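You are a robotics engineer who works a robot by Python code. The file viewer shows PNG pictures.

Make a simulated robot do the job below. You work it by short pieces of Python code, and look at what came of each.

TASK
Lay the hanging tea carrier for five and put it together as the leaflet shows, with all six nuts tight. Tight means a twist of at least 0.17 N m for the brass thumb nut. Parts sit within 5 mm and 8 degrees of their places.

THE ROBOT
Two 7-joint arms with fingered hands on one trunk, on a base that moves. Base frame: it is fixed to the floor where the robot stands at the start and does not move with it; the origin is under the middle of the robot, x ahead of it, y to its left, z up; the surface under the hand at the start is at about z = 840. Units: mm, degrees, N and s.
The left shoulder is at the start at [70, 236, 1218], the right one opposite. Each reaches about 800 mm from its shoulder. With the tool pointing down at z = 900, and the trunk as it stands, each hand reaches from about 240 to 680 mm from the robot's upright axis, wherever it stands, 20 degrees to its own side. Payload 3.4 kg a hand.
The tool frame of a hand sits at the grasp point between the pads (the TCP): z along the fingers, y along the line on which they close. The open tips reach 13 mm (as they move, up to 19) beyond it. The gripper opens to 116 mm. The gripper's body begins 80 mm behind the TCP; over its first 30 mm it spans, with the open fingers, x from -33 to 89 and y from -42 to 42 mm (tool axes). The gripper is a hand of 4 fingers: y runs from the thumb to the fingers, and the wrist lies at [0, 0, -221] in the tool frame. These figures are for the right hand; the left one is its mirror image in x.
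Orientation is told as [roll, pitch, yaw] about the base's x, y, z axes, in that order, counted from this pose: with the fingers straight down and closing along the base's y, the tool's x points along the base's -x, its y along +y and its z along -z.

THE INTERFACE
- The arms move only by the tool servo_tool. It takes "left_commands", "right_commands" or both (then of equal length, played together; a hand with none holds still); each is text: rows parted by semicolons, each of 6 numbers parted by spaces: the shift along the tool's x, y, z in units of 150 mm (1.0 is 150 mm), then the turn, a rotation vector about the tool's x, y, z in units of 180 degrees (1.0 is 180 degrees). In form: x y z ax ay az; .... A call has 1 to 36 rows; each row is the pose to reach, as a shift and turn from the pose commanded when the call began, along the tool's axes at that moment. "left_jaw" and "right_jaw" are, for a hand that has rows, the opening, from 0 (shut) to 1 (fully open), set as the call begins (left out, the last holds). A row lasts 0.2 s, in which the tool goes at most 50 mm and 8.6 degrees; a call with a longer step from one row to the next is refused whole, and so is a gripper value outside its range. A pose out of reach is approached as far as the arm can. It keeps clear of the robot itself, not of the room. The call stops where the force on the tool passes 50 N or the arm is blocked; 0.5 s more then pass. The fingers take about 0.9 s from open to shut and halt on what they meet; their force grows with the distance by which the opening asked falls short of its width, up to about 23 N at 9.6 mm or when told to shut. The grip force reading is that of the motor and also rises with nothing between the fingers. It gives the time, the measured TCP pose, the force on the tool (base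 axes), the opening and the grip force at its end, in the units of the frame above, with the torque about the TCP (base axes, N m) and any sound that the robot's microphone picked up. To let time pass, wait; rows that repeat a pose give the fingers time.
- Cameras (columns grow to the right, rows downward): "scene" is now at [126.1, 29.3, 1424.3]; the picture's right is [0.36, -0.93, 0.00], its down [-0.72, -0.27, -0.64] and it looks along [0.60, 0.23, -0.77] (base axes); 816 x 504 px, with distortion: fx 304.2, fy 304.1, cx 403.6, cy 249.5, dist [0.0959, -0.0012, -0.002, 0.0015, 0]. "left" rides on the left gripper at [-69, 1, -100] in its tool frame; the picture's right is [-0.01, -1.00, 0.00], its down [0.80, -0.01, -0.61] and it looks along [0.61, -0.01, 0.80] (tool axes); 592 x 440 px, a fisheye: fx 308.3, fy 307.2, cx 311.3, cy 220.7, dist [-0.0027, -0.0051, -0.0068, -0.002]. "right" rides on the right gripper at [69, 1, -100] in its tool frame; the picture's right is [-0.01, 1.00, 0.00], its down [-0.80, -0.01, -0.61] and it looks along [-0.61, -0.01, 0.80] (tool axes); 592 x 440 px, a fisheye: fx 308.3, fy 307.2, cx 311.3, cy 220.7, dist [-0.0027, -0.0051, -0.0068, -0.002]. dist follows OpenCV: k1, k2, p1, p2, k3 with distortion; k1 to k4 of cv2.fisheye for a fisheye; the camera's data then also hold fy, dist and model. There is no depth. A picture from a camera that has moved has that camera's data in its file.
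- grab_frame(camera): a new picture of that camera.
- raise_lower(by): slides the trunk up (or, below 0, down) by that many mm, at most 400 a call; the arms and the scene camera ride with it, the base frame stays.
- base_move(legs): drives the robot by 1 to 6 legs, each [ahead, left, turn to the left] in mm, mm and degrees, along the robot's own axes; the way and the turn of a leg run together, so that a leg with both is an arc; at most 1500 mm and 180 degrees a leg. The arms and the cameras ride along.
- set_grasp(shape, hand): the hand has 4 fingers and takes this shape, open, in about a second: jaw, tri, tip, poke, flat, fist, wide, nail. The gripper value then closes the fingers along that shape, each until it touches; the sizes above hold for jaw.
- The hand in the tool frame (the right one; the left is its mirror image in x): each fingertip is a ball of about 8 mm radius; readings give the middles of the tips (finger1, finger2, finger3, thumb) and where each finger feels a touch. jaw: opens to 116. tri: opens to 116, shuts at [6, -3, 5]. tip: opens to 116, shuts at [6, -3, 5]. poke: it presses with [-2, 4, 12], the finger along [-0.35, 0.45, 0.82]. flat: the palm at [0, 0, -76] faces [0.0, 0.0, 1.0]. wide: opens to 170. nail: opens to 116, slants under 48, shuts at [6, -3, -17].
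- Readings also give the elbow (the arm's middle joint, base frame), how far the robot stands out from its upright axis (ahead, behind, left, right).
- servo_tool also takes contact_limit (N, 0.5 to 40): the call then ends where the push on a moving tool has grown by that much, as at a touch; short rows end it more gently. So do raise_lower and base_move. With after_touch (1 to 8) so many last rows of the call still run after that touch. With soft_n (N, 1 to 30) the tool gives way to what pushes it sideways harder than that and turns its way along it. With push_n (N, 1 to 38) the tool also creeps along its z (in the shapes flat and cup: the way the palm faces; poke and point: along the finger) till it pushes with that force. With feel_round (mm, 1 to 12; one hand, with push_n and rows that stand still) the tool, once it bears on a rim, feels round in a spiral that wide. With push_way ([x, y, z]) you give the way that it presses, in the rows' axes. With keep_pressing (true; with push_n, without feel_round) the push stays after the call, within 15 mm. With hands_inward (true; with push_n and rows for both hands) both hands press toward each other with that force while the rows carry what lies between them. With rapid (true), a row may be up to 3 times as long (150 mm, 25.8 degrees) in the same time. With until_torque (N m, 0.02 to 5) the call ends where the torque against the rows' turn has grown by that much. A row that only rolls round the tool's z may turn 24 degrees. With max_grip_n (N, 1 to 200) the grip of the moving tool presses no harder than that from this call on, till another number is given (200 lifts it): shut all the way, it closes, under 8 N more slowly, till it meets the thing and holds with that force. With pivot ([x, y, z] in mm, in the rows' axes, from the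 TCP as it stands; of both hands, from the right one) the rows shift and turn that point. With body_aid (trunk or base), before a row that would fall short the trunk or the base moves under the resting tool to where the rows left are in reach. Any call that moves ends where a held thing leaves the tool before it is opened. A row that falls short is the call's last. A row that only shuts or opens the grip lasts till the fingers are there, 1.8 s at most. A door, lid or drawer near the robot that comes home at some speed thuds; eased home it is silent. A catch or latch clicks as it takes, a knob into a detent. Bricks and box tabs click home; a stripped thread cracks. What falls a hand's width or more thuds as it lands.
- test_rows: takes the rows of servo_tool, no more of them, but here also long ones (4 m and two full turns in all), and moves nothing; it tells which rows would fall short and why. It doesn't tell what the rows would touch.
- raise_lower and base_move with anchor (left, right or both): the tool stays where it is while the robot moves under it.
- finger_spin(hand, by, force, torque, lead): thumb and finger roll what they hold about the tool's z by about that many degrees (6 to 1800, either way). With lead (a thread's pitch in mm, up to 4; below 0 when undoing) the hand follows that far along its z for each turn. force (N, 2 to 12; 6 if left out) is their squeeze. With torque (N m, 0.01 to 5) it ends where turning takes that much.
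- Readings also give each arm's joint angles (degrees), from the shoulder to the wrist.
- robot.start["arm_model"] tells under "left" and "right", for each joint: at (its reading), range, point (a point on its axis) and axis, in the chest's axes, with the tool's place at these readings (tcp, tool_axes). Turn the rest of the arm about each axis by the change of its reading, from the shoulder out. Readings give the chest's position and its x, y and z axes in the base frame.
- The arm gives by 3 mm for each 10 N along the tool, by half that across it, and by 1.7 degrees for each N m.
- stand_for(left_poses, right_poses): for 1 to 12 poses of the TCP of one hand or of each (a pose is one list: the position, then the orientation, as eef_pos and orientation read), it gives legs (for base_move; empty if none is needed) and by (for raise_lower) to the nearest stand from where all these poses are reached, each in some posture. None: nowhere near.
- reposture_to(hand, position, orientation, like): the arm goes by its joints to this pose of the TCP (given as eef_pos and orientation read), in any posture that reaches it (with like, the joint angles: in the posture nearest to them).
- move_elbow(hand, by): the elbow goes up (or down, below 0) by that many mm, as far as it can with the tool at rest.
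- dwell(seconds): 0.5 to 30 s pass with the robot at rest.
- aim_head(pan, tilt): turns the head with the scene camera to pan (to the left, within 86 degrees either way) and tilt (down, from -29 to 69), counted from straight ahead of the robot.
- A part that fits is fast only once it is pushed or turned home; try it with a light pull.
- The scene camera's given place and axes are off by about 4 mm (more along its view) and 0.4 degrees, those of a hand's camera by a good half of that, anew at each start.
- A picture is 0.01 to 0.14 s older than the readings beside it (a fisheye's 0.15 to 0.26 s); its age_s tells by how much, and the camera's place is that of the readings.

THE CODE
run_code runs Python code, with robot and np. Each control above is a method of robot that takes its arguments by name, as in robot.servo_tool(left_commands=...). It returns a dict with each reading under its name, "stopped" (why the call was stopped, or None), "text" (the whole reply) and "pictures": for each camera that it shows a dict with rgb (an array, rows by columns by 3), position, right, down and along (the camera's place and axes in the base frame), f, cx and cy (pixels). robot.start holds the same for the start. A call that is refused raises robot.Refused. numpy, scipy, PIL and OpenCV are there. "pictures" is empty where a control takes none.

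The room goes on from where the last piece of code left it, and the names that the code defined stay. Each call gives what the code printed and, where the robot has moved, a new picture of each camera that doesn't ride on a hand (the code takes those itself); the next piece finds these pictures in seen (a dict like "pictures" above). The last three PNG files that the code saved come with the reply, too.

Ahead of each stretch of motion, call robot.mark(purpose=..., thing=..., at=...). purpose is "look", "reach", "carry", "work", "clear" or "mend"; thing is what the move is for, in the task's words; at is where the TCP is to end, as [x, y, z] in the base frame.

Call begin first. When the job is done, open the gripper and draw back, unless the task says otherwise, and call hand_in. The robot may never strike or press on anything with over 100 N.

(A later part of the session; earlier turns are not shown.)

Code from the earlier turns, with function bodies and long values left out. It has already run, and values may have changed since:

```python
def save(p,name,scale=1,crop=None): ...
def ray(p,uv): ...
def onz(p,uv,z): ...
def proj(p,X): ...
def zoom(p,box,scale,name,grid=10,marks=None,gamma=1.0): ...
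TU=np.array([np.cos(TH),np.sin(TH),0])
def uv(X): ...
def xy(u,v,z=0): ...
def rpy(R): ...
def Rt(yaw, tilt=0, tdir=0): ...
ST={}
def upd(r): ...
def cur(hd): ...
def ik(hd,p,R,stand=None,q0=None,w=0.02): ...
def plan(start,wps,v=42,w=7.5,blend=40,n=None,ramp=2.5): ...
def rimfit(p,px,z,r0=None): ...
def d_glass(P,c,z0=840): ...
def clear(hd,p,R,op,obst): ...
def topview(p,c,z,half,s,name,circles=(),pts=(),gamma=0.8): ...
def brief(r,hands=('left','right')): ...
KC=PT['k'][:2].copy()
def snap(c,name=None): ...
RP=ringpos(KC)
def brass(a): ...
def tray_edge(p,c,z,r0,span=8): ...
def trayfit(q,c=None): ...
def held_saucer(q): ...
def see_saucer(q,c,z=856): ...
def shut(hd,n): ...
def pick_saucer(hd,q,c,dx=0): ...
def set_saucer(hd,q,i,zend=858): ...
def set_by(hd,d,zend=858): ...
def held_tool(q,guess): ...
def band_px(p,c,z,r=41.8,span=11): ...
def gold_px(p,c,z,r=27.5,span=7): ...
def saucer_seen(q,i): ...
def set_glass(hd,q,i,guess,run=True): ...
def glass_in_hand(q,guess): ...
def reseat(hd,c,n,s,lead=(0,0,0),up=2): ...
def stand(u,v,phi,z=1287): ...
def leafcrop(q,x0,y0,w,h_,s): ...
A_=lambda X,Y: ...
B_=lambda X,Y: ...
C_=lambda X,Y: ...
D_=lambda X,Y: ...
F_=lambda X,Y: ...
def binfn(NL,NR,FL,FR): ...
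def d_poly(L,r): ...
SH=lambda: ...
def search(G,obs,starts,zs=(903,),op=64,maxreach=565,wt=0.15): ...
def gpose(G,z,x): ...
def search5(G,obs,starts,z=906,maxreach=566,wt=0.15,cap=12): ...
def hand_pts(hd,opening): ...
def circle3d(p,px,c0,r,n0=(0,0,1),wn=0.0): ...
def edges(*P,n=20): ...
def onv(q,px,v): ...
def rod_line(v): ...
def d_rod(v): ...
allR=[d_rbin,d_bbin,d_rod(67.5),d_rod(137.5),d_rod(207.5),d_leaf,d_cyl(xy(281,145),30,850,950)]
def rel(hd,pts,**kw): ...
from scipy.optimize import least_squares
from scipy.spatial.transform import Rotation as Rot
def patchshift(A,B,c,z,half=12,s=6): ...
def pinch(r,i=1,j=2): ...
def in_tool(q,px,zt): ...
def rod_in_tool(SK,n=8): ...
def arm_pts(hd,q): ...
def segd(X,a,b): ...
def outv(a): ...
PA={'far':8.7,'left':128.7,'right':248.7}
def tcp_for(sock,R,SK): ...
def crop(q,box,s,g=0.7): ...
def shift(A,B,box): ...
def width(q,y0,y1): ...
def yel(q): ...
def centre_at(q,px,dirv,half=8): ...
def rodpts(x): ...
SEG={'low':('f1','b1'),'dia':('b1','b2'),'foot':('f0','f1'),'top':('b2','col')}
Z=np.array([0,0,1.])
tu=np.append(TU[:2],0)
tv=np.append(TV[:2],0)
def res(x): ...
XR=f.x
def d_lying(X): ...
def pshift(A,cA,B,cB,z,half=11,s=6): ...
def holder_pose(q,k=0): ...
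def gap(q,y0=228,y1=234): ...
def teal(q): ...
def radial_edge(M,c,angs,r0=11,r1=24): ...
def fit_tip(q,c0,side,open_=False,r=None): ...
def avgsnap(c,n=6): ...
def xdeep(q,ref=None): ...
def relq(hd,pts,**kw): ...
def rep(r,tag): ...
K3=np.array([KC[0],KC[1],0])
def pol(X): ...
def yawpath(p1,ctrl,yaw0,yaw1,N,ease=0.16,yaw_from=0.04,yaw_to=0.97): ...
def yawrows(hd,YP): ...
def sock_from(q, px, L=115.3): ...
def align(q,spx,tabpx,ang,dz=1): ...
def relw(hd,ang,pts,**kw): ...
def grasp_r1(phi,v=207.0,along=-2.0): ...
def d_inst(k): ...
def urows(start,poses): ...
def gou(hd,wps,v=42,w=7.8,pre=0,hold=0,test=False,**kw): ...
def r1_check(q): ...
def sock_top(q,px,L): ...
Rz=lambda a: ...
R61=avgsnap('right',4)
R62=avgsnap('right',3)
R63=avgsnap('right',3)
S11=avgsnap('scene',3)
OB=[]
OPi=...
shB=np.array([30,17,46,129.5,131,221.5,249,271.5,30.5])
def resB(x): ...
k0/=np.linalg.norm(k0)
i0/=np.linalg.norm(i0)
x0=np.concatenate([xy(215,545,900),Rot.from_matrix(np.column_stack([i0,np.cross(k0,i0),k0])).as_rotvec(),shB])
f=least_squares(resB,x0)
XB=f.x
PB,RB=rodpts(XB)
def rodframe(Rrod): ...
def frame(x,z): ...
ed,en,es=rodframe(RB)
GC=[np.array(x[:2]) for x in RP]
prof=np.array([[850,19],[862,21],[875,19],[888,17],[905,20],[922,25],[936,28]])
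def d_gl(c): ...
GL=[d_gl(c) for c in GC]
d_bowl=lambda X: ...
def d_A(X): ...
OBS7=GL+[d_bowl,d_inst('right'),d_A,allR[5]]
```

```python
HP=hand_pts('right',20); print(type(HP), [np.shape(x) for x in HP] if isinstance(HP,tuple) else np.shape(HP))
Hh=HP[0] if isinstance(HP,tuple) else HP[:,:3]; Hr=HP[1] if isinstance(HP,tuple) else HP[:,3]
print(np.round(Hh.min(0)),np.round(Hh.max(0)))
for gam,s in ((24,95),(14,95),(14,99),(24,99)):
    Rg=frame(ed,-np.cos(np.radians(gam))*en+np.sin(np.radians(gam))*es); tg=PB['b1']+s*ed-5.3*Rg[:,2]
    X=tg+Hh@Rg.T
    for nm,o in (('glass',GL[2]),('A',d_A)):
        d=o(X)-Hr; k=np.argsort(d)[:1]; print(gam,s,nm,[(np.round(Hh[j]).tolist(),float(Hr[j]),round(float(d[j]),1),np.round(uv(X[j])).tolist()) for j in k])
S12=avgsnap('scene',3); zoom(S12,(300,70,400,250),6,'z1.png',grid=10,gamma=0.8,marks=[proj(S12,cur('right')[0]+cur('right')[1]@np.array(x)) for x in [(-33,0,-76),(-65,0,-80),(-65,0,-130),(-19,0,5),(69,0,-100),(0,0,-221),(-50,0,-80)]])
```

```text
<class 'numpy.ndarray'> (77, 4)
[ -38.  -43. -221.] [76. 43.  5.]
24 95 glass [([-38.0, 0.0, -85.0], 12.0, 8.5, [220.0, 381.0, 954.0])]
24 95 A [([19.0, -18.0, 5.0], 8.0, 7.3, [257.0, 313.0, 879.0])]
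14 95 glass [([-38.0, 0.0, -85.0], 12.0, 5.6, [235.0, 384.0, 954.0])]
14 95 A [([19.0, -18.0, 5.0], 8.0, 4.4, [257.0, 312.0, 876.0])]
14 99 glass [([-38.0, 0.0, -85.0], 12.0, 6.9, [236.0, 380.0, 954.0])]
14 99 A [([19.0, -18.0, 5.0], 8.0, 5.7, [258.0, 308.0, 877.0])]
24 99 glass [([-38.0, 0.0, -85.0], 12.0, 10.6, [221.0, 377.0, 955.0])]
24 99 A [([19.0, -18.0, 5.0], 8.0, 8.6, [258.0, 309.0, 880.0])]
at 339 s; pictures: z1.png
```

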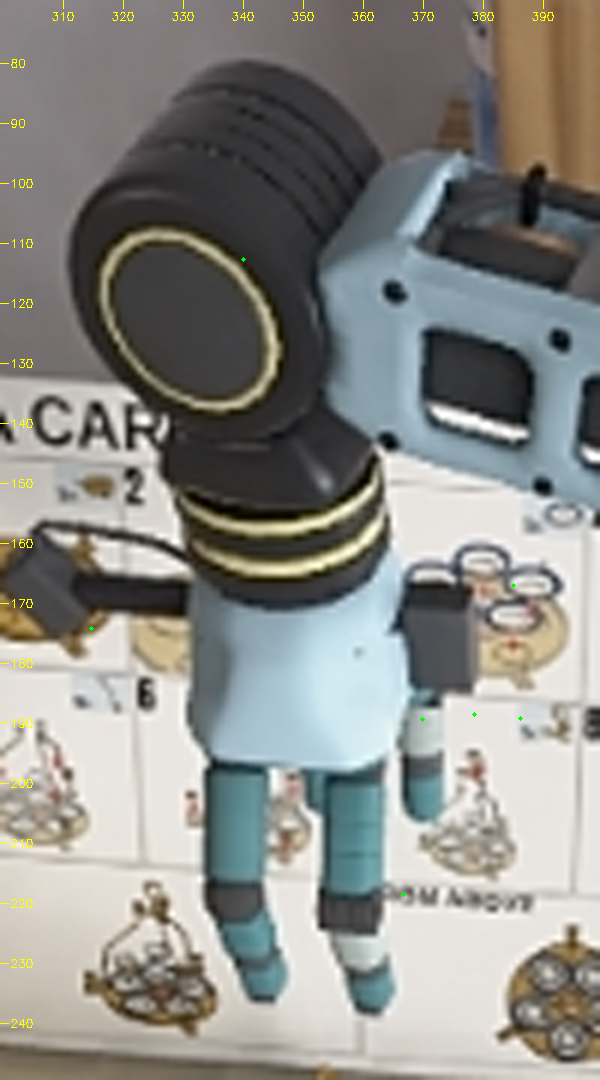

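```python
gam=18; sR=97
Rg=frame(ed,-np.cos(np.radians(gam))*en+np.sin(np.radians(gam))*es); tgB=PB['b1']+sR*ed-5.3*Rg[:,2]
def rod_cloud(P_):
    L=[P_[k] for k in ('f0','f1','b1','b2','col','tip')]
    X=np.vstack([np.linspace(L[i],L[i+1],n) for i,n in zip(range(5),(4,16,16,4,4))]+[np.linspace(P_['sb'],P_['st'],4)])
    rr=np.array([3.5]*39+[10.5]+[3.]*4+[10.5]*4); return X,rr
XW,RRAD=rod_cloud(PB); rodR=(XW-tgB)@Rg
hd_=lambda a: np.cos(np.radians(a))*tu+np.sin(np.radians(a))*tv
RH=frame(Z,hd_(120)); tH=xy(70,690,1215)
ext=[(tgB+12*Z-4*tu,Rg,5),(tgB+32*Z-14*tu,Rg,10),(tgB+115*Z-14*tu,Rg,30)]
rv=Rot.from_matrix(RH@Rg.T).as_rotvec(); print('turn',np.degrees(np.linalg.norm(rv)),np.round(np.array([rv@tu,rv@tv,rv[2]])/np.linalg.norm(rv),2))
def mid(f): return Rot.from_rotvec(rv*f).as_matrix()@Rg
way=[(xy(265,335,1130),mid(0.1),50),(xy(260,430,1260),mid(0.42),70),(xy(170,620,1260),mid(0.8),70),(tH,RH)]
def chk(hd,start,wps,q,rod=None,obs=OBS7,step=2,op=0,v=30,w=7):
    pl=plan(start,wps,v=v,w=w); print('rows',len(pl))
    for pp,Rr_ in pl[step-1::step]+[pl[-1]]:
        q,e=ik(hd,pp,Rr_,None,q); A=arm_pts(hd,q); s=''
        if rod is not None:
            X=pp+rod@Rr_.T; s='rod '+str([int(np.min(o(X)-RRAD)) for o in obs])+' sock '+str(np.round(uv(X[-4])))
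        print(np.round(uv(pp)),np.round(q),round(e,1),s,'hand',int(min(clear(hd,pp,Rr_,op,obs))),'fa-top',int(segd(np.array([K3+36*outv(PA['right'])+1118*Z]),A[3],A[5])[0]))
    return q
q,e=ik('right',tgB,Rg,None,np.array([45,47,-72,85,60,-85,-106.]))
q=chk('right',(tgB,Rg),ext,q,rodR,step=1,v=14)
q=chk('right',ext[-1][:2],way,q,rodR)
print([ (j.get('range')) for j in robot.start['arm_model']['right']['joints']] if 'joints' in robot.start['arm_model']['right'] else robot.start['arm_model']['right'].keys())
```

```text
turn 163.37044352218774 [-0.2  0.6 -0.8]
rows 11
[236. 326. 882.] [  45.   48.  -72.   87.   60.  -85. -107.] 0.0 rod [110, 55, 0, 0, 36, 21, 125, 6, 122] sock [210. 553. 882.] hand 9 fa-top 104
[233. 326. 890.] [  46.   48.  -71.   89.   61.  -86. -106.] 0.0 rod [108, 53, 2, 1, 35, 18, 121, 12, 126] sock [207. 553. 890.] hand 12 fa-top 101
[227. 326. 902.] [  46.   50.  -71.   92.   61.  -88. -105.] 0.0 rod [100, 49, 9, 3, 28, 12, 114, 24, 135] sock [201. 553. 902.] hand 13 fa-top 95
[223. 326. 915.] [  47.   51.  -71.   95.   62.  -90. -103.] 0.0 rod [94, 44, 14, 4, 21, 8, 108, 36, 143] sock [197. 553. 915.] hand 15 fa-top 93
[222. 326. 929.] [  47.   52.  -70.   97.   63.  -91. -103.] 0.0 rod [90, 40, 11, 4, 17, 14, 106, 47, 149] sock [197. 553. 929.] hand 21 fa-top 95
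[222. 326. 943.] [  48.   52.  -69.   98.   64.  -93. -102.] 0.0 rod [89, 37, 7, 11, 15, 24, 105, 59, 156] sock [197. 553. 942.] hand 26 fa-top 100
[222. 326. 956.] [  49.   53.  -68.  100.   65.  -95. -102.] 0.0 rod [90, 35, 4, 11, 17, 36, 102, 72, 163] sock [197. 553. 956.] hand 32 fa-top 106
[222. 326. 970.] [  50.   54.  -68.  102.   66.  -96. -102.] 0.0 rod [92, 37, 9, 18, 23, 47, 95, 84, 171] sock [197. 553. 970.] hand 39 fa-top 114
[222. 326. 984.] [  51.   55.  -67.  103.   67.  -98. -101.] 0.0 rod [95, 43, 20, 29, 32, 59, 88, 97, 178] sock [197. 553. 983.] hand 47 fa-top 123
[222. 326. 992.] [  52.   55.  -66.  104.   68.  -99. -101.] 0.0 rod [98, 48, 28, 36, 39, 67, 84, 105, 183] sock [197. 553. 992.] hand 53 fa-top 128
[222. 326. 995.] [  52.   55.  -66.  104.   68.  -99. -101.] 0.0 rod [99, 50, 31, 39, 41, 69, 83, 108, 184] sock [197. 553. 994.] hand 55 fa-top 130
[222. 326. 995.] [  52.   55.  -66.  104.   68.  -99. -101.] 0.0 rod [99, 50, 31, 39, 41, 69, 83, 108, 184] sock [197. 553. 994.] hand 55 fa-top 130
rows 29
[ 229.  328. 1017.] [  54.   55.  -64.  102.   72. -103. -101.] 0.0 rod [117, 71, 51, 55, 66, 91, 80, 129, 193] sock [ 212.  555. 1014.] hand 62 fa-top 153
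[ 247.  331. 1072.] [  60.   53.  -61.   96.   79. -111. -101.] 0.0 rod [165, 128, 104, 105, 127, 147, 80, 183, 208] sock [ 249.  559. 1064.] hand 75 fa-top 212
[ 261.  341. 1127.] [  75.   51.  -70.   86.   90. -115.  -99.] 0.0 rod [215, 185, 157, 155, 185, 202, 92, 240, 208] sock [ 283.  568. 1112.] hand 98 fa-top 267
[ 264.  359. 1163.] [  90.   46.  -87.   71.  107. -115.  -95.] 0.0 rod [246, 221, 188, 182, 221, 234, 113, 281, 184] sock [ 323.  577. 1129.] hand 113 fa-top 300
[ 262.  384. 1196.] [ 103.   36. -109.   53.  129. -115.  -95.] 0.0 rod [273, 253, 218, 205, 249, 262, 127, 324, 164] sock [ 354.  585. 1140.] hand 122 fa-top 322
[ 259.  410. 1228.] [ 112.   24. -143.   40.  164. -115.  -96.] 8.4 rod [296, 281, 245, 222, 269, 287, 141, 355, 148] sock [ 376.  588. 1146.] hand 138 fa-top 332
[ 251.  443. 1249.] [ 107.   27. -128.   38.  164. -115.  -78.] 21.6 rod [307, 300, 263, 225, 274, 301, 151, 378, 139] sock [ 385.  592. 1141.] hand 149 fa-top 329
[ 237.  477. 1259.] [ 100.   26. -112.   32.  164. -115.  -61.] 20.3 rod [307, 306, 255, 212, 261, 293, 161, 383, 134] sock [ 379.  595. 1124.] hand 153 fa-top 308
[ 218.  518. 1260.] [  92.   20. -100.   21.  164. -115.  -48.] 10.2 rod [299, 304, 241, 190, 234, 271, 169, 372, 139] sock [ 358.  601. 1099.] hand 159 fa-top 270
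[ 199.  559. 1260.] [  88.   13.  -91.   13.  164. -111.  -38.] 0.1 rod [274, 287, 222, 162, 204, 247, 185, 357, 153] sock [ 326.  608. 1077.] hand 157 fa-top 239
[ 178.  595. 1258.] [ 83.  26. -84.  42. 164. -87. -25.] 0.0 rod [243, 260, 202, 134, 167, 215, 190, 342, 176] sock [ 285.  611. 1056.] hand 160 fa-top 236
[ 149.  631. 1249.] [ 77.  31. -79.  59. 164. -66. -16.] 0.0 rod [200, 236, 195, 117, 121, 185, 178, 339, 212] sock [ 227.  620. 1035.] hand 160 fa-top 204
[ 107.  664. 1232.] [ 70.  33. -77.  75. 164. -44. -10.] 0.0 rod [159, 222, 209, 129, 84, 169, 179, 350, 262] sock [ 152.  629. 1011.] hand 119 fa-top 151
[  74.  687. 1217.] [ 65.  31. -77.  83. 164. -26.  -6.] 0.0 rod [149, 232, 241, 169, 89, 182, 203, 376, 308] sock [ 87. 638. 994.] hand 79 fa-top 110
[  70.  690. 1215.] [ 65.  31. -77.  84. 164. -24.  -6.] 0.0 rod [150, 235, 247, 175, 93, 186, 207, 380, 315] sock [ 79. 639. 993.] hand 76 fa-top 106
dict_keys(['at', 'range', 'point', 'axis', 'slides', 'tcp', 'tool_axes'])
at 339 s; pictures: none, as the robot has not moved
```

```python
def Rp(head,pitch):   # right tool: x (camera side) towards table heading 'head', fingers raised by 'pitch' from straight down towards it
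    h_=hd_(head); c,s=np.cos(np.radians(pitch)),np.sin(np.radians(pitch)); return frame(c*h_+s*Z,s*h_-c*Z)
RH=Rp(132,82); tH=xy(55,665,1205)
way=[(xy(240,330,1080),Rp(245,0),40),(xy(235,430,1160),Rp(175,18),70),(xy(150,590,1205),Rp(140,55),70),(tH,RH)]
q,e=ik('right',ext[-1][0],Rg,None,np.array([52,55,-66,104,68,-99,-101.]))
q=chk('right',ext[-1][:2],way,q,rodR,w=7.8,v=34)
# rod frame at the hand-over and left grip
def left_grip(ed,en,es,b1,dl=36,s=30):
    R=frame(-ed,np.cos(np.radians(dl))*en-np.sin(np.radians(dl))*es); return b1+s*ed-5.5*R[:,2],R
M=RH@Rg.T; edH,enH,esH=M@ed,M@en,M@es; b1H=tH+M@(PB['b1']-tgB)
tL,RLg=left_grip(edH,enH,esH,b1H); print('left grip',np.round(uv(tL)),np.round(rpy(RLg)),np.round([RLg[:,2]@tu,RLg[:,2]@tv,RLg[2,2]],2))
ql=np.array(ST['left_joint angles']); print(ql, np.round(uv(cur('left')[0])))
ql=chk('left',cur('left'),[(tL-70*RLg[:,2],RLg)],ql,None,op=30,w=7.8,v=40,step=3)
ql,e=ik('left',tL,RLg,None,ql); print(np.round(ql),e)
HL=hand_pts('left',20); HR_=hand_pts('right',0)
XL=tL+HL[:,:3]@RLg.T; XR_=tH+HR_[:,:3]@RH.T
print('hand-hand',np.min(np.linalg.norm(XL[:,None]-XR_[None],axis=2)-HL[:,3:4]-HR_[None,:,3]))
# final pose at the left post
o=outv(PA['left']); RrodF=np.column_stack([-o,np.cross(Z,-o),Z]); edF,enF,esF=rodframe(RrodF); b1F=K3+172*o+845*Z-45*o+130*Z
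tF,RFg=left_grip(edF,enF,esF,b1F); print('final',np.round(uv(tF)),np.round([RFg[:,2]@tu,RFg[:,2]@tv,RFg[2,2]],2))
rodL=((tH+rodR@RH.T)-tL)@RLg
ql=chk('left',(tL,RLg),[(tF+130*Z+20*o,RFg,30),(tF,RFg)],ql,rodL,step=2)
print(np.round(robot.start['arm_model']['left']['range']).tolist())
```

```text
rows 27
[ 225.  327. 1008.] [ 52.  57. -64. 105.  70. -99. -96.] 0.0 rod [117, 69, 46, 55, 71, 87, 84, 120, 193] sock [ 223.  555. 1016.] hand 59 fa-top 147
[ 232.  328. 1043.] [ 53.  61. -59. 109.  74. -98. -82.] 0.0 rod [164, 115, 88, 107, 149, 137, 94, 149, 181] sock [ 287.  549. 1070.] hand 66 fa-top 187
[ 238.  338. 1077.] [ 54.  63. -55. 112.  76. -98. -68.] 0.0 rod [205, 131, 131, 146, 198, 186, 103, 176, 163] sock [ 344.  534. 1124.] hand 65 fa-top 220
[ 239.  351. 1096.] [  57.   59.  -54.  107.   80. -103.  -54.] 0.0 rod [199, 135, 147, 163, 220, 201, 103, 202, 125] sock [ 394.  515. 1131.] hand 70 fa-top 234
[ 238.  371. 1113.] [  60.   53.  -53.  100.   82. -107.  -40.] 0.0 rod [189, 146, 157, 176, 225, 202, 72, 231, 94] sock [ 432.  490. 1132.] hand 63 fa-top 247
[ 236.  393. 1130.] [  64.   48.  -52.   93.   85. -110.  -26.] 0.0 rod [188, 167, 173, 188, 215, 208, 42, 260, 75] sock [ 455.  458. 1133.] hand 62 fa-top 257
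[ 232.  417. 1146.] [  66.   43.  -51.   87.   87. -112.  -11.] 0.0 rod [196, 187, 183, 196, 209, 221, 12, 278, 71] sock [ 460.  424. 1133.] hand 57 fa-top 261
[ 223.  447. 1161.] [  68.   39.  -50.   80.   90. -111.    2.] 0.0 rod [213, 216, 187, 197, 215, 242, 42, 285, 82] sock [ 443.  400. 1127.] hand 61 fa-top 260
[ 202.  492. 1177.] [  67.   34.  -46.   75.   95. -106.   12.] 0.0 rod [243, 224, 181, 184, 220, 230, 92, 271, 102] sock [ 401.  411. 1099.] hand 82 fa-top 250
[ 176.  540. 1191.] [ 64.  30. -42.  73.  99. -97.  22.] 0.0 rod [223, 201, 138, 143, 193, 201, 106, 242, 139] sock [ 339.  434. 1072.] hand 99 fa-top 230
[ 149.  581. 1200.] [ 58.  27. -39.  76. 101. -86.  32.] 0.0 rod [171, 151, 102, 103, 140, 149, 89, 222, 186] sock [ 266.  460. 1046.] hand 118 fa-top 205
[ 102.  628. 1205.] [ 51.  22. -36.  79. 102. -73.  32.] 0.0 rod [110, 138, 119, 75, 70, 110, 96, 261, 240] sock [ 181.  529. 1015.] hand 136 fa-top 154
[  60.  661. 1205.] [ 43.  15. -35.  81. 102. -62.  29.] 0.0 rod [104, 180, 192, 129, 54, 137, 156, 326, 293] sock [105. 587. 994.] hand 106 fa-top 103
[  55.  665. 1205.] [ 42.  14. -35.  81. 102. -60.  28.] 0.0 rod [109, 189, 203, 139, 59, 145, 165, 336, 300] sock [ 95. 595. 992.] hand 100 fa-top 96
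left grip [  53.  665. 1137.] [-162.  -82.  140.] [ 0.9 -0.5  0.1]
[ 49.7 100.4 -51.2 135.6 -85.9  84.5 -52.7] [-293.  705. 1120.]
rows 18
[-260.  704. 1121.] [ 51. 103. -55. 136. -84.  70. -61.] 0.0  hand 402 fa-top 575
[-205.  703. 1122.] [ 53. 106. -63. 136. -79.  47. -80.] 0.0  hand 369 fa-top 580
[-150.  702. 1124.] [  56.  100.  -74.  130.  -60.   29. -113.] 0.0  hand 334 fa-top 575
[ -95.  701. 1125.] [  49.   88.  -75.  118.  -15.   27. -171.] 0.0  hand 297 fa-top 558
[ -40.  700. 1127.] [   8.   51.  -19.   98.  -40.   51. -172.] 0.0  hand 259 fa-top 532
[  -7.  699. 1128.] [  14.   17.    4.   82.  -68.   80. -172.] 0.1  hand 239 fa-top 507
[  -7.  699. 1128.] [  14.   16.    4.   82.  -68.   80. -172.] 0.0  hand 239 fa-top 507
[  17.   11.   -2.   82.  -74.   73. -171.] 0.0014197741526814198
hand-hand 12.998619536112717
final [ 111.  554. 1000.] [ 0.8 -0.2 -0.6]
rows 15
[  58.  655. 1136.] [  16.   12.   -4.   87.  -78.   71. -169.] 0.0 rod [108, 190, 204, 139, 55, 143, 167, 336, 298] sock [ 94. 597. 984.] hand 201 fa-top 439
[  70.  632. 1135.] [  15.   15.   -9.   97.  -91.   66. -162.] 0.0 rod [111, 196, 210, 143, 53, 145, 174, 340, 296] sock [ 89. 605. 971.] hand 188 fa-top 412
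[  81.  609. 1133.] [  17.   16.  -16.  105. -106.   64. -152.] 0.0 rod [117, 197, 212, 149, 60, 153, 173, 345, 300] sock [ 83. 615. 966.] hand 167 fa-top 381
[  93.  587. 1129.] [  20.   16.  -23.  111. -124.   67. -143.] 0.0 rod [120, 202, 217, 153, 69, 157, 135, 350, 308] sock [ 75. 624. 967.] hand 138 fa-top 347
[ 102.  568. 1103.] [  20.   14.  -29.  112. -135.   68. -140.] 0.0 rod [109, 195, 211, 146, 53, 145, 91, 340, 302] sock [ 74. 624. 948.] hand 110 fa-top 311
[ 107.  561. 1049.] [  15.   14.  -31.  106. -136.   60. -145.] 0.0 rod [95, 180, 194, 132, 33, 122, 64, 319, 280] sock [ 78. 616. 894.] hand 86 fa-top 289
[ 110.  555. 1005.] [  13.   13.  -33.  100. -136.   53. -149.] 0.0 rod [85, 151, 160, 120, 21, 109, 47, 293, 270] sock [ 81. 610. 850.] hand 43 fa-top 278
[ 111.  554. 1000.] [  13.   13.  -33.  100. -136.   52. -150.] 0.0 rod [84, 147, 156, 116, 20, 108, 46, 289, 269] sock [ 82. 610. 845.] hand 37 fa-top 277
[[-66.0, 170.0], [-23.0, 147.0], [-147.0, 147.0], [2.0, 144.0], [-164.0, 164.0], [-115.0, 115.0], [-172.0, 172.0]]
at 339 s; pictures: none, as the robot has not moved
```

```python
print(np.round(rpy(cur('left')[1])), np.round(cur('left')[1],2))
ql0=np.array(ST['left_joint angles']); A=arm_pts('left',ql0); print(np.round([uv(a) for a in A]))
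rng=np.random.default_rng(0); RNG=np.array(robot.start['arm_model']['left']['range'])
def sols(hd,p,R,n=25):
    out=[]
    for _ in range(n):
        q0=np.array([40,40,-50,90,0,0,0.])+rng.uniform(-1,1,7)*np.array([20,30,20,20,150,90,160])
        q,e=ik(hd,p,R,None,q0)
        if e<1 and not any(np.abs(q-x).max()<40 for x in out): out.append(np.round(q))
    return out
for nm,(p_,R_) in {'hand-over':(tL,RLg),'final':(tF,RFg)}.items():
    print(nm)
    for q in sols('left',p_,R_): print('  ',q,'elbow',np.round(uv(arm_pts('left',q)[3])))
L1=snap('left'); print(np.round(np.array(L1['position'])-cur('left')[0]), np.round(cur('left')[1].T@(np.array(L1['position'])-cur('left')[0])))
```

```text
[-0.  0. 53.] [[-0.6 -0.8  0. ]
 [-0.8  0.6 -0. ]
 [ 0.  -0.  -1. ]]
[[-342.  400. 1338.]
 [-389.  447. 1338.]
 [-455.  496. 1348.]
 [-590.  632. 1370.]
 [-498.  674. 1363.]
 [-294.  702. 1343.]
 [-294.  702. 1288.]]
hand-over
   [  86.   44. -128.   82.   49.   59.  124.] elbow [-364.  719. 1306.]
   [  17.    6.    3.   82.  -80.   78. -169.] elbow [-336.  544. 1087.]
   [ 29.  39. -41.  82. -29.  52. 170.] elbow [-411.  648. 1153.]
   [  59.   50.  -87.   82. -164.  -49.  -37.] elbow [-405.  702. 1238.]
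   [  88.   42. -132.   82. -127.  -61.  -57.] elbow [-355.  718. 1312.]
   [ 36.  44. -53.  82. 164. -49. -18.] elbow [-415.  668. 1177.]
   [ 56.  50. -84.  82.  13.  49. 144.] elbow [-409.  699. 1231.]
   [ 18.  18. -10.  82. 115. -67.   7.] elbow [-370.  580. 1098.]
final
   [  86.   28. -126.  100.  164.   14.  -15.] elbow [-290.  701. 1304.]
   [ 37.  33. -66. 100.  50. -32.  58.] elbow [-370.  647. 1151.]
   [  75.   33. -112.  100. -164.   14.  -57.] elbow [-315.  701. 1265.]
   [  80.   31. -118.  100.    3.  -13.  140.] elbow [-304.  702. 1282.]
   [  43.   34.  -72.  100. -131.   29. -117.] elbow [-361.  660. 1168.]
[ 41.  59. 100.] [ -71.    2. -100.]
at 339 s; pictures: none, as the robot has not moved
```

```python
DL=12
RH=Rp(132,84); tH=xy(55,655,1255)
way=[(xy(250,325,1090),Rp(245,0),40),(xy(270,430,1185),Rp(175,18),70),(xy(165,580,1245),Rp(140,55),70),(tH,RH)]
q=chk('right',ext[-1][:2],way,np.array([52,55,-66,104,68,-99,-101.]),rodR,w=7.8,v=34)
M=RH@Rg.T; edH,enH,esH=M@ed,M@en,M@es; b1H=tH+M@(PB['b1']-tgB)
tL,RLg=left_grip(edH,enH,esH,b1H,DL,29); print('left grip',np.round(uv(tL)),np.round(rpy(RLg)),np.round([RLg[:,2]@tu,RLg[:,2]@tv,RLg[2,2]],2))
tF,RFg=left_grip(edF,enF,esF,b1F,DL,29); print('final',np.round(uv(tF)),np.round([RFg[:,2]@tu,RFg[:,2]@tv,RFg[2,2]],2))
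rodL=((tH+rodR@RH.T)-tL)@RLg; print('socket in left tool',np.round(rodL[-4]),np.round(rodL[-1]))
for nm,(p_,R_) in {'hover':(tL-50*RLg[:,2],RLg),'final':(tF,RFg)}.items():
    print(nm)
    for q in sols('left',p_,R_): print('  ',q,'elbow',np.round(uv(arm_pts('left',q)[3])))
ql,e=ik('left',tL,RLg,None,np.array([35,25,-35,70,120,-80,0.]))
ql=chk('left',(tL,RLg),[(tF+130*Z+20*o,RFg,30),(tF,RFg)],ql,rodL,step=2)
```

```text
rows 28
[ 227.  326. 1010.] [ 52.  57. -64. 105.  70. -99. -96.] 0.0 rod [119, 70, 47, 56, 73, 89, 85, 121, 192] sock [ 224.  554. 1017.] hand 61 fa-top 149
[ 238.  326. 1047.] [ 53.  62. -59. 109.  74. -99. -84.] 0.0 rod [171, 121, 92, 111, 154, 142, 98, 152, 180] sock [ 290.  546. 1073.] hand 71 fa-top 193
[ 248.  331. 1085.] [ 55.  64. -55. 111.  78. -98. -71.] 0.0 rod [220, 144, 139, 156, 211, 198, 114, 182, 161] sock [ 351.  530. 1130.] hand 79 fa-top 232
[ 253.  345. 1107.] [  59.   60.  -53.  105.   80. -104.  -58.] 0.0 rod [217, 151, 157, 179, 238, 217, 116, 208, 123] sock [ 405.  512. 1143.] hand 87 fa-top 252
[ 258.  366. 1127.] [  63.   54.  -53.   97.   82. -109.  -45.] 0.0 rod [212, 164, 169, 196, 244, 218, 90, 236, 89] sock [ 448.  490. 1148.] hand 86 fa-top 268
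[ 262.  388. 1147.] [  67.   48.  -52.   88.   84. -112.  -32.] 0.0 rod [214, 184, 186, 212, 236, 226, 65, 268, 67] sock [ 478.  461. 1152.] hand 92 fa-top 278
[ 262.  411. 1165.] [  70.   43.  -52.   80.   86. -115.  -19.] 0.0 rod [224, 208, 207, 222, 233, 241, 47, 299, 62] sock [ 489.  428. 1155.] hand 93 fa-top 283
[ 256.  437. 1183.] [  73.   38.  -51.   73.   88. -115.   -5.] 0.0 rod [240, 235, 221, 232, 238, 261, 62, 313, 70] sock [ 479.  398. 1157.] hand 99 fa-top 283
[ 236.  478. 1204.] [  73.   33.  -47.   67.   94. -112.    5.] 0.0 rod [272, 265, 219, 221, 263, 273, 107, 315, 88] sock [ 441.  404. 1135.] hand 112 fa-top 277
[ 205.  522. 1222.] [  70.   30.  -42.   67.   99. -104.   18.] 0.0 rod [267, 251, 187, 196, 240, 256, 129, 283, 128] sock [ 378.  422. 1112.] hand 125 fa-top 260
[ 174.  562. 1237.] [ 65.  28. -38.  72. 102. -94.  30.] 0.0 rod [227, 201, 150, 154, 199, 204, 114, 255, 178] sock [ 305.  444. 1091.] hand 140 fa-top 240
[ 130.  603. 1248.] [ 58.  25. -35.  78. 103. -81.  36.] 0.0 rod [165, 163, 134, 121, 136, 159, 78, 264, 234] sock [ 223.  496. 1068.] hand 162 fa-top 203
[  77.  640. 1253.] [ 48.  19. -33.  85. 103. -66.  36.] 0.0 rod [126, 178, 182, 133, 98, 154, 117, 321, 300] sock [ 129.  562. 1045.] hand 156 fa-top 150
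[  55.  655. 1255.] [ 45.  16. -33.  86. 103. -60.  35.] 0.0 rod [134, 204, 219, 164, 100, 175, 152, 355, 329] sock [  90.  590. 1039.] hand 133 fa-top 126
[  55.  655. 1255.] [ 45.  16. -33.  86. 103. -60.  35.] 0.0 rod [134, 204, 219, 164, 100, 175, 152, 355, 329] sock [  90.  590. 1039.] hand 133 fa-top 126
left grip [  53.  658. 1186.] [174. -84. 140.] [ 0.6 -0.8  0.1]
final [ 112.  557. 1000.] [ 0.5 -0.5 -0.7]
socket in left tool [154. -12.  61.] [134.  -8.  42.]
hover
   [  78.   36. -108.   51. -164.  -88.  -26.] elbow [-326.  708. 1281.]
   [ 50.  29. -40.  51. 143. -92.  -4.] elbow [-328.  674. 1196.]
   [ 74.  37. -99.  51.   9.  88. 157.] elbow [-332.  707. 1269.]
   [ 54.  33. -53.  51. -26.  90. 172.] elbow [-337.  684. 1210.]
final
   [  94.   18. -132.   80.   -4.   25.  164.] elbow [-247.  682. 1338.]
   [  69.   28.  -94.   80.  -65.   39. -160.] elbow [-296.  688. 1245.]
   [  98.   14. -141.   80. -164.  -26.  -30.] elbow [-234.  673. 1354.]
   [ 30.   9. -32.  80.  63. -76.  19.] elbow [-298.  578. 1115.]
   [ 61.  28. -83.  80. 105. -44.  23.] elbow [-305.  679. 1218.]
rows 14
[  58.  649. 1180.] [ 43.  24. -30.  64. 127. -85.   5.] 0.0 rod [127, 202, 217, 159, 90, 168, 154, 352, 323] sock [  89.  594. 1026.] hand 223 fa-top 457
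[  72.  625. 1164.] [ 44.  27. -35.  75. 117. -77.  12.] 0.0 rod [121, 202, 218, 155, 74, 161, 165, 351, 313] sock [  85.  604. 1000.] hand 197 fa-top 432
[  85.  602. 1149.] [ 47.  29. -41.  84. 104. -72.  22.] 0.0 rod [124, 202, 218, 157, 72, 163, 168, 352, 310] sock [ 79. 615. 983.] hand 164 fa-top 398
[  97.  581. 1131.] [ 52.  28. -49.  90.  91. -71.  34.] 0.0 rod [123, 206, 222, 157, 74, 162, 122, 354, 313] sock [ 72. 628. 973.] hand 133 fa-top 357
[ 105.  567. 1081.] [ 49.  26. -53.  88.  85. -67.  33.] 0.0 rod [103, 189, 205, 140, 42, 133, 78, 331, 292] sock [ 75. 621. 926.] hand 107 fa-top 319
[ 110.  560. 1023.] [ 45.  23. -55.  83.  83. -62.  27.] 0.0 rod [89, 165, 174, 125, 26, 115, 54, 307, 274] sock [ 80. 613. 868.] hand 63 fa-top 295
[ 112.  557. 1000.] [ 43.  22. -56.  80.  83. -60.  24.] 0.0 rod [84, 147, 156, 116, 20, 108, 46, 289, 269] sock [ 82. 610. 845.] hand 40 fa-top 288
[ 112.  557. 1000.] [ 43.  22. -56.  80.  83. -60.  24.] 0.0 rod [84, 147, 156, 116, 20, 108, 46, 289, 269] sock [ 82. 610. 845.] hand 40 fa-top 288
at 339 s; pictures: none, as the robot has not moved
```

```python
print([np.round(uv(onz(S12,p_,0))) for p_ in [(207,211),(100,345),(2,468)]])
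hvL=tL-50*RLg[:,2]
robot.mark(purpose='mend',thing='fallen rod on the tray (left hand waits to take it over)',at=[float(x) for x in hvL])
r=robot.reposture_to(hand='left',position=[float(x) for x in hvL],orientation=[float(x) for x in rpy(RLg)],like=[48,28,-36,53,135,-90,0]); upd(r); brief(r)
print(np.round(Rot.from_matrix(cur('left')[1].T@RLg).as_rotvec(degrees=True),1), np.round(cur('left')[0]-hvL,1))
```

```text
[array([1252., 1759.,    0.]), array([ 322., 1793.,    0.]), array([-133., 1788.,    0.])]
left pos [252.7, 741.9, 1180.7] rpy [173.5, -83.7, 140.6] F [0.3, 0.1, -0.3] T [0.0, -0.01, 0.0] w 70.0 gf 0.1 q [46, 27, -31, 53, 136, -94, -1]
right pos [552.2, 500.8, 1074.9] rpy [-0.3, 0.0, -83.8] F [0.5, 0.4, 0.5] T [-0.01, -0.01, 0.01] w 76.0 gf 0.0 q [65, 48, -62, 89, 73, -98, 83]
  t 342.9 chest z 1338.0 []
[-0.1  0.3 -0.1] [-0.4 -0.1 -0.3]
at 343 s; pictures: scene
```

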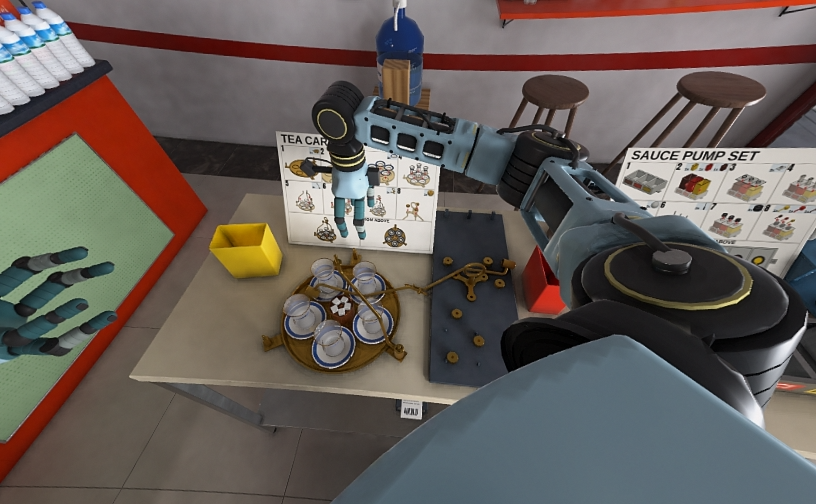

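```python
import inspect, types
names=[k for k,v in globals().items() if isinstance(v,types.FunctionType)]
print(names)
print(tgB,rpy(Rg),ext,len(way))
print(tH,rpy(RH),tL,rpy(RLg),tF,rpy(RFg))
```

```text
['save', 'grab', 'camR', 'K', 'ray', 'onz', 'proj', 'tri', 'zoom', 'avg', 'z2p', 'ra', 'lb', 'sc', 'sb', 'sl', 'h', 'rect', 'c1', 'a1', 'b0', 'c0', 'm1', 'uv', 'xy', 'least_squares', 'Rm', 'rpy', 'Rt', 'upd', 'cur', 'fk', 'chest', 'ik', 'dense', 'plan', 'rows', 'brief', 'go', 'leg_to', 'map_coordinates', 'gaussian_filter', 'samp', 'circfit', 'fit_band', 'top', 'fit_ring', 'fit_hole', 'corr', 'BA', 'snap', 'r2', 's2', 'circ', 'intool', 'onplane', 's4', 'l3', 'rimfit', 'hand_pts', 'd_glass', 'd_box', 'd_leaf', 'd_ybin', 'clear', 'res', 'knuckle', 'minimize', 'd_bowl', 'ev', 'pathclear', 'l4', 'l5', 'topview', 'ringpos', 'l6', 'd_cyl', '_go', 'addview', 'cpx', 'addmount', 'mount', 'fix', 'brass', 'tray_edge', 'trayfit', 'held_saucer', 'set_saucer', 'see_saucer', 'shut', 'pick_saucer', 'Rp', 'set_by', 'd_rbin', 'held_tool', 'band_px', 'circle3d', 'gold_px', 'glass_in_hand', 'saucer_seen', 'set_glass', 'reseat', 'stand', 'leafcrop', 'A_', 'B_', 'C_', 'D_', 'F_', 'binfn', 'd_bbin', 'rod_line', 'd_poly', 'd_rod', 'SH', 'search', 'ev2', 'gpose', 'search5', 'edges', 'onv', 'rel', 'patchshift', 'pinch', 'in_tool', 'rod_in_tool', 'arm_pts', 'segd', 'outv', 'tcp_for', 'crop', 'shift', 'width', 'yel', 'centre_at', 'rodpts', 'd_lying', 'pshift', 'holder_pose', 'gap', 'teal', 'radial_edge', 'fit_tip', 'avgsnap', 'xdeep', 'relq', 'rep', 'pol', 'yawpath', 'yawrows', 'sock_from', 'align', 'relw', 'grasp_r1', 'd_inst', 'urows', 'gou', 'r1_check', 'sock_top', 'Rz', 'resB', 'rodframe', 'frame', 'd_gl', 'd_A', 'rod_cloud', 'hd_', 'mid', 'chk', 'left_grip', 'sols']
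[516.6 404.1 879.6] [  2.9  12.2 109.7] [(array([512.6, 403.5, 891.6]), array([[ 0.3, -0.9,  0. ],
       [-0.9, -0.3, -0.2],
       [ 0.2,  0. , -1. ]]), 5), (array([502.7, 402.1, 911.6]), array([[ 0.3, -0.9,  0. ],
       [-0.9, -0.3, -0.2],
       [ 0.2,  0. , -1. ]]), 10), (array([502.7, 402.1, 994.6]), array([[ 0.3, -0.9,  0. ],
       [-0.9, -0.3, -0.2],
       [ 0.2,  0. , -1. ]]), 30)] 4
[ 290.2  703.6 1255. ] [  0.   84.  -39.8] [ 287.8  706.3 1186.2] [174.  -84.  140.2] [360.3 614.3 999.8] [ 12.  -46.6 -51.3]
at 343 s; pictures: none, as the robot has not moved
```

```python
ps=avgsnap('scene',4); pr=avgsnap('right',4)
save(ps,'s.png',1.6); save(pr,'r.png',2)
print(way)
```

```text
[(array([ 530.2,  404.8, 1090. ]), array([[-0.3, -1. ,  0. ],
       [-1. ,  0.3,  0. ],
       [ 0. ,  0. , -1. ]]), 40), (array([ 535.1,  511.5, 1185. ]), array([[-0.9, -0.1, -0.3],
       [-0.1,  1. , -0. ],
       [ 0.3,  0. , -1. ]]), 70), (array([ 409.7,  645. , 1245. ]), array([[-0.5,  0.5, -0.7],
       [ 0.3,  0.8,  0.4],
       [ 0.8, -0. , -0.6]]), 70), (array([ 290.2,  703.6, 1255. ]), array([[-0.1,  0.6, -0.8],
       [ 0.1,  0.8,  0.6],
       [ 1. , -0. , -0.1]]))]
at 343 s; pictures: s.png, r.png
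```

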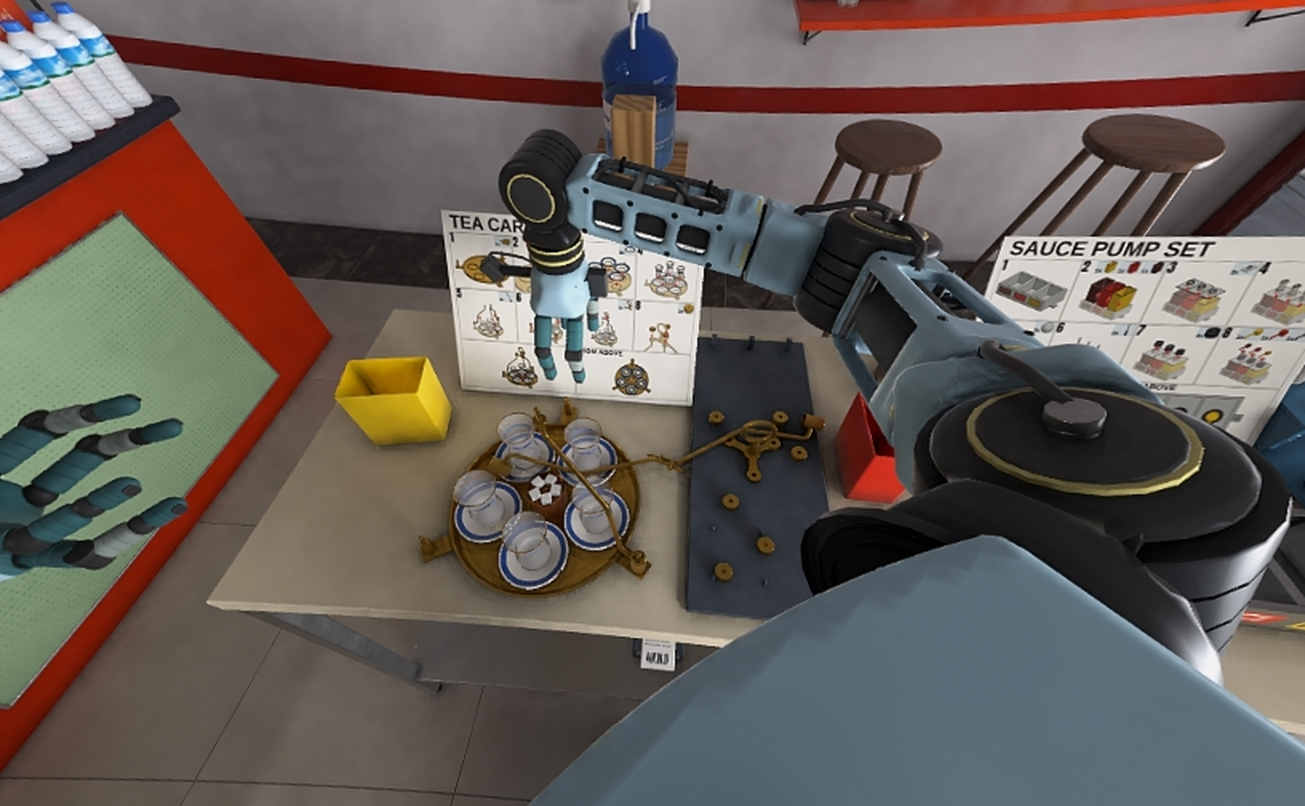

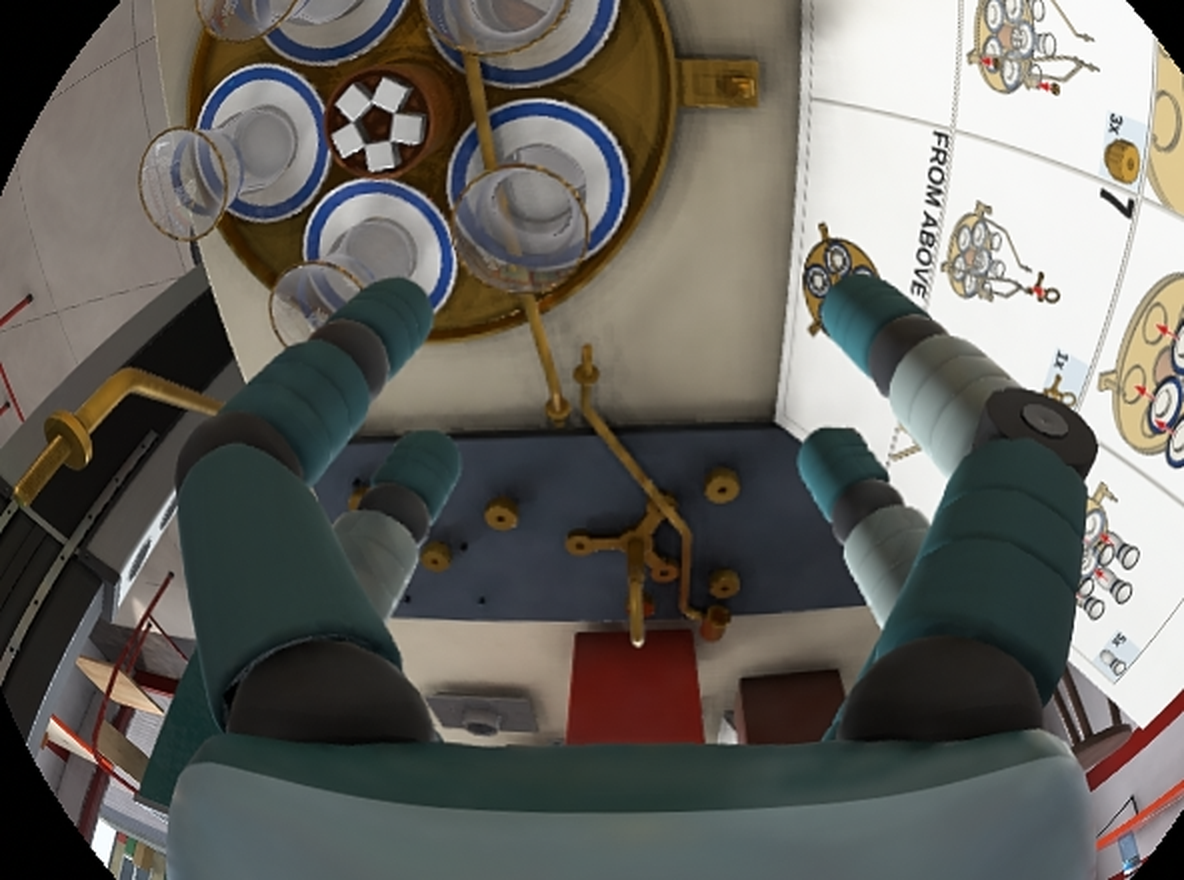

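```python
q0=np.array(ST['right_joint angles']); st=cur('right')
hvB=tgB-45*Rg[:,2]
print(uv(tgB),uv(hvB),np.round(Rg.T@ed,2),np.round(Rg.T@en,2))
wp=[(xy(280,380,1050),Rt(-20),40),(xy(262,340,1010),Rt(50),40),(tgB-95*Rg[:,2],Rg,25),(hvB,Rg)]
q=chk('right',st,wp,q0,op=40,v=42,w=7.8)
```

```text
[236.4 326.3 879.6] [236.7 336.  923.5] [ 1. -0.  0.] [-0.  -0.3 -0.9]
rows 29
[ 285.  413. 1073.] [ 65.  48. -63.  88.  73. -97.  77.] 0.0  hand 65 fa-top 219
[ 284.  405. 1067.] [ 65.  50. -64.  90.  74. -96.  62.] 0.0  hand 63 fa-top 216
[ 282.  396. 1061.] [ 64.  52. -65.  92.  74. -95.  47.] 0.0  hand 70 fa-top 212
[ 280.  387. 1054.] [ 63.  54. -66.  94.  75. -93.  32.] 0.0  hand 67 fa-top 208
[ 278.  378. 1046.] [ 63.  56. -67.  96.  75. -92.  17.] 0.0  hand 54 fa-top 203
[ 275.  369. 1039.] [ 62.  58. -68.  98.  75. -90.   2.] 0.0  hand 57 fa-top 198
[ 271.  361. 1031.] [ 61.  59. -69. 100.  75. -88. -13.] 0.0  hand 73 fa-top 192
[ 267.  353. 1022.] [ 61.  61. -70. 101.  75. -87. -27.] 0.0  hand 70 fa-top 187
[ 263.  347. 1013.] [ 60.  62. -71. 103.  75. -85. -42.] 0.0  hand 64 fa-top 181
[ 258.  344. 1004.] [ 60.  61. -73. 102.  75. -86. -57.] 0.0  hand 54 fa-top 172
[252. 343. 994.] [ 61.  59. -75. 100.  75. -88. -71.] 0.0  hand 45 fa-top 159
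[246. 344. 985.] [ 62.  56. -77.  97.  74. -90. -85.] 0.0  hand 38 fa-top 143
[241. 345. 974.] [ 62.  53. -80.  96.  73. -91. -98.] 0.0  hand 29 fa-top 125
[237. 338. 932.] [  59.   51.  -83.   92.   70.  -87. -103.] 0.0  hand 16 fa-top 102
[237. 336. 923.] [  58.   51.  -83.   92.   69.  -86. -103.] 0.0  hand 17 fa-top 101
at 343 s; pictures: none, as the robot has not moved
```

```python
robot.mark(purpose='mend',thing='rod that fell on the tray: reach for it',at=[float(x) for x in tgB])
r=gou('right',wp,v=42,w=7.8,right_jaw=18/116)
print(r['right_fingertips'])
pr=avgsnap('right',5); ps=avgsnap('scene',5)
Xb,rr=rod_cloud(PB)
mk=proj(pr,Xb)
zoom(pr,(160,60,460,330),4,'r.png',grid=20,marks=mk[::2])
zoom(ps,(300,230,500,350),6,'s.png',grid=20,marks=proj(ps,Xb)[::2])
save(pr,'r2.png',2)
```

```text
right pos [515.0, 414.6, 922.5] rpy [2.7, 12.3, 109.5] F [-0.1, -0.9, 0.1] T [-0.02, -0.02, 0.0] w 18.1 gf 0.1 q [57, 51, -82, 93, 68, -86, -102]
  t 350.0 chest z 1337.5 []
[[19.1, 16.8, 4.7], [-18.8, 16.8, 5.4], [-19.5, -17.1, 5.7], [19.0, -17.0, 3.7]]
at 350 s; pictures: scene, r.png, s.png, r2.png
```

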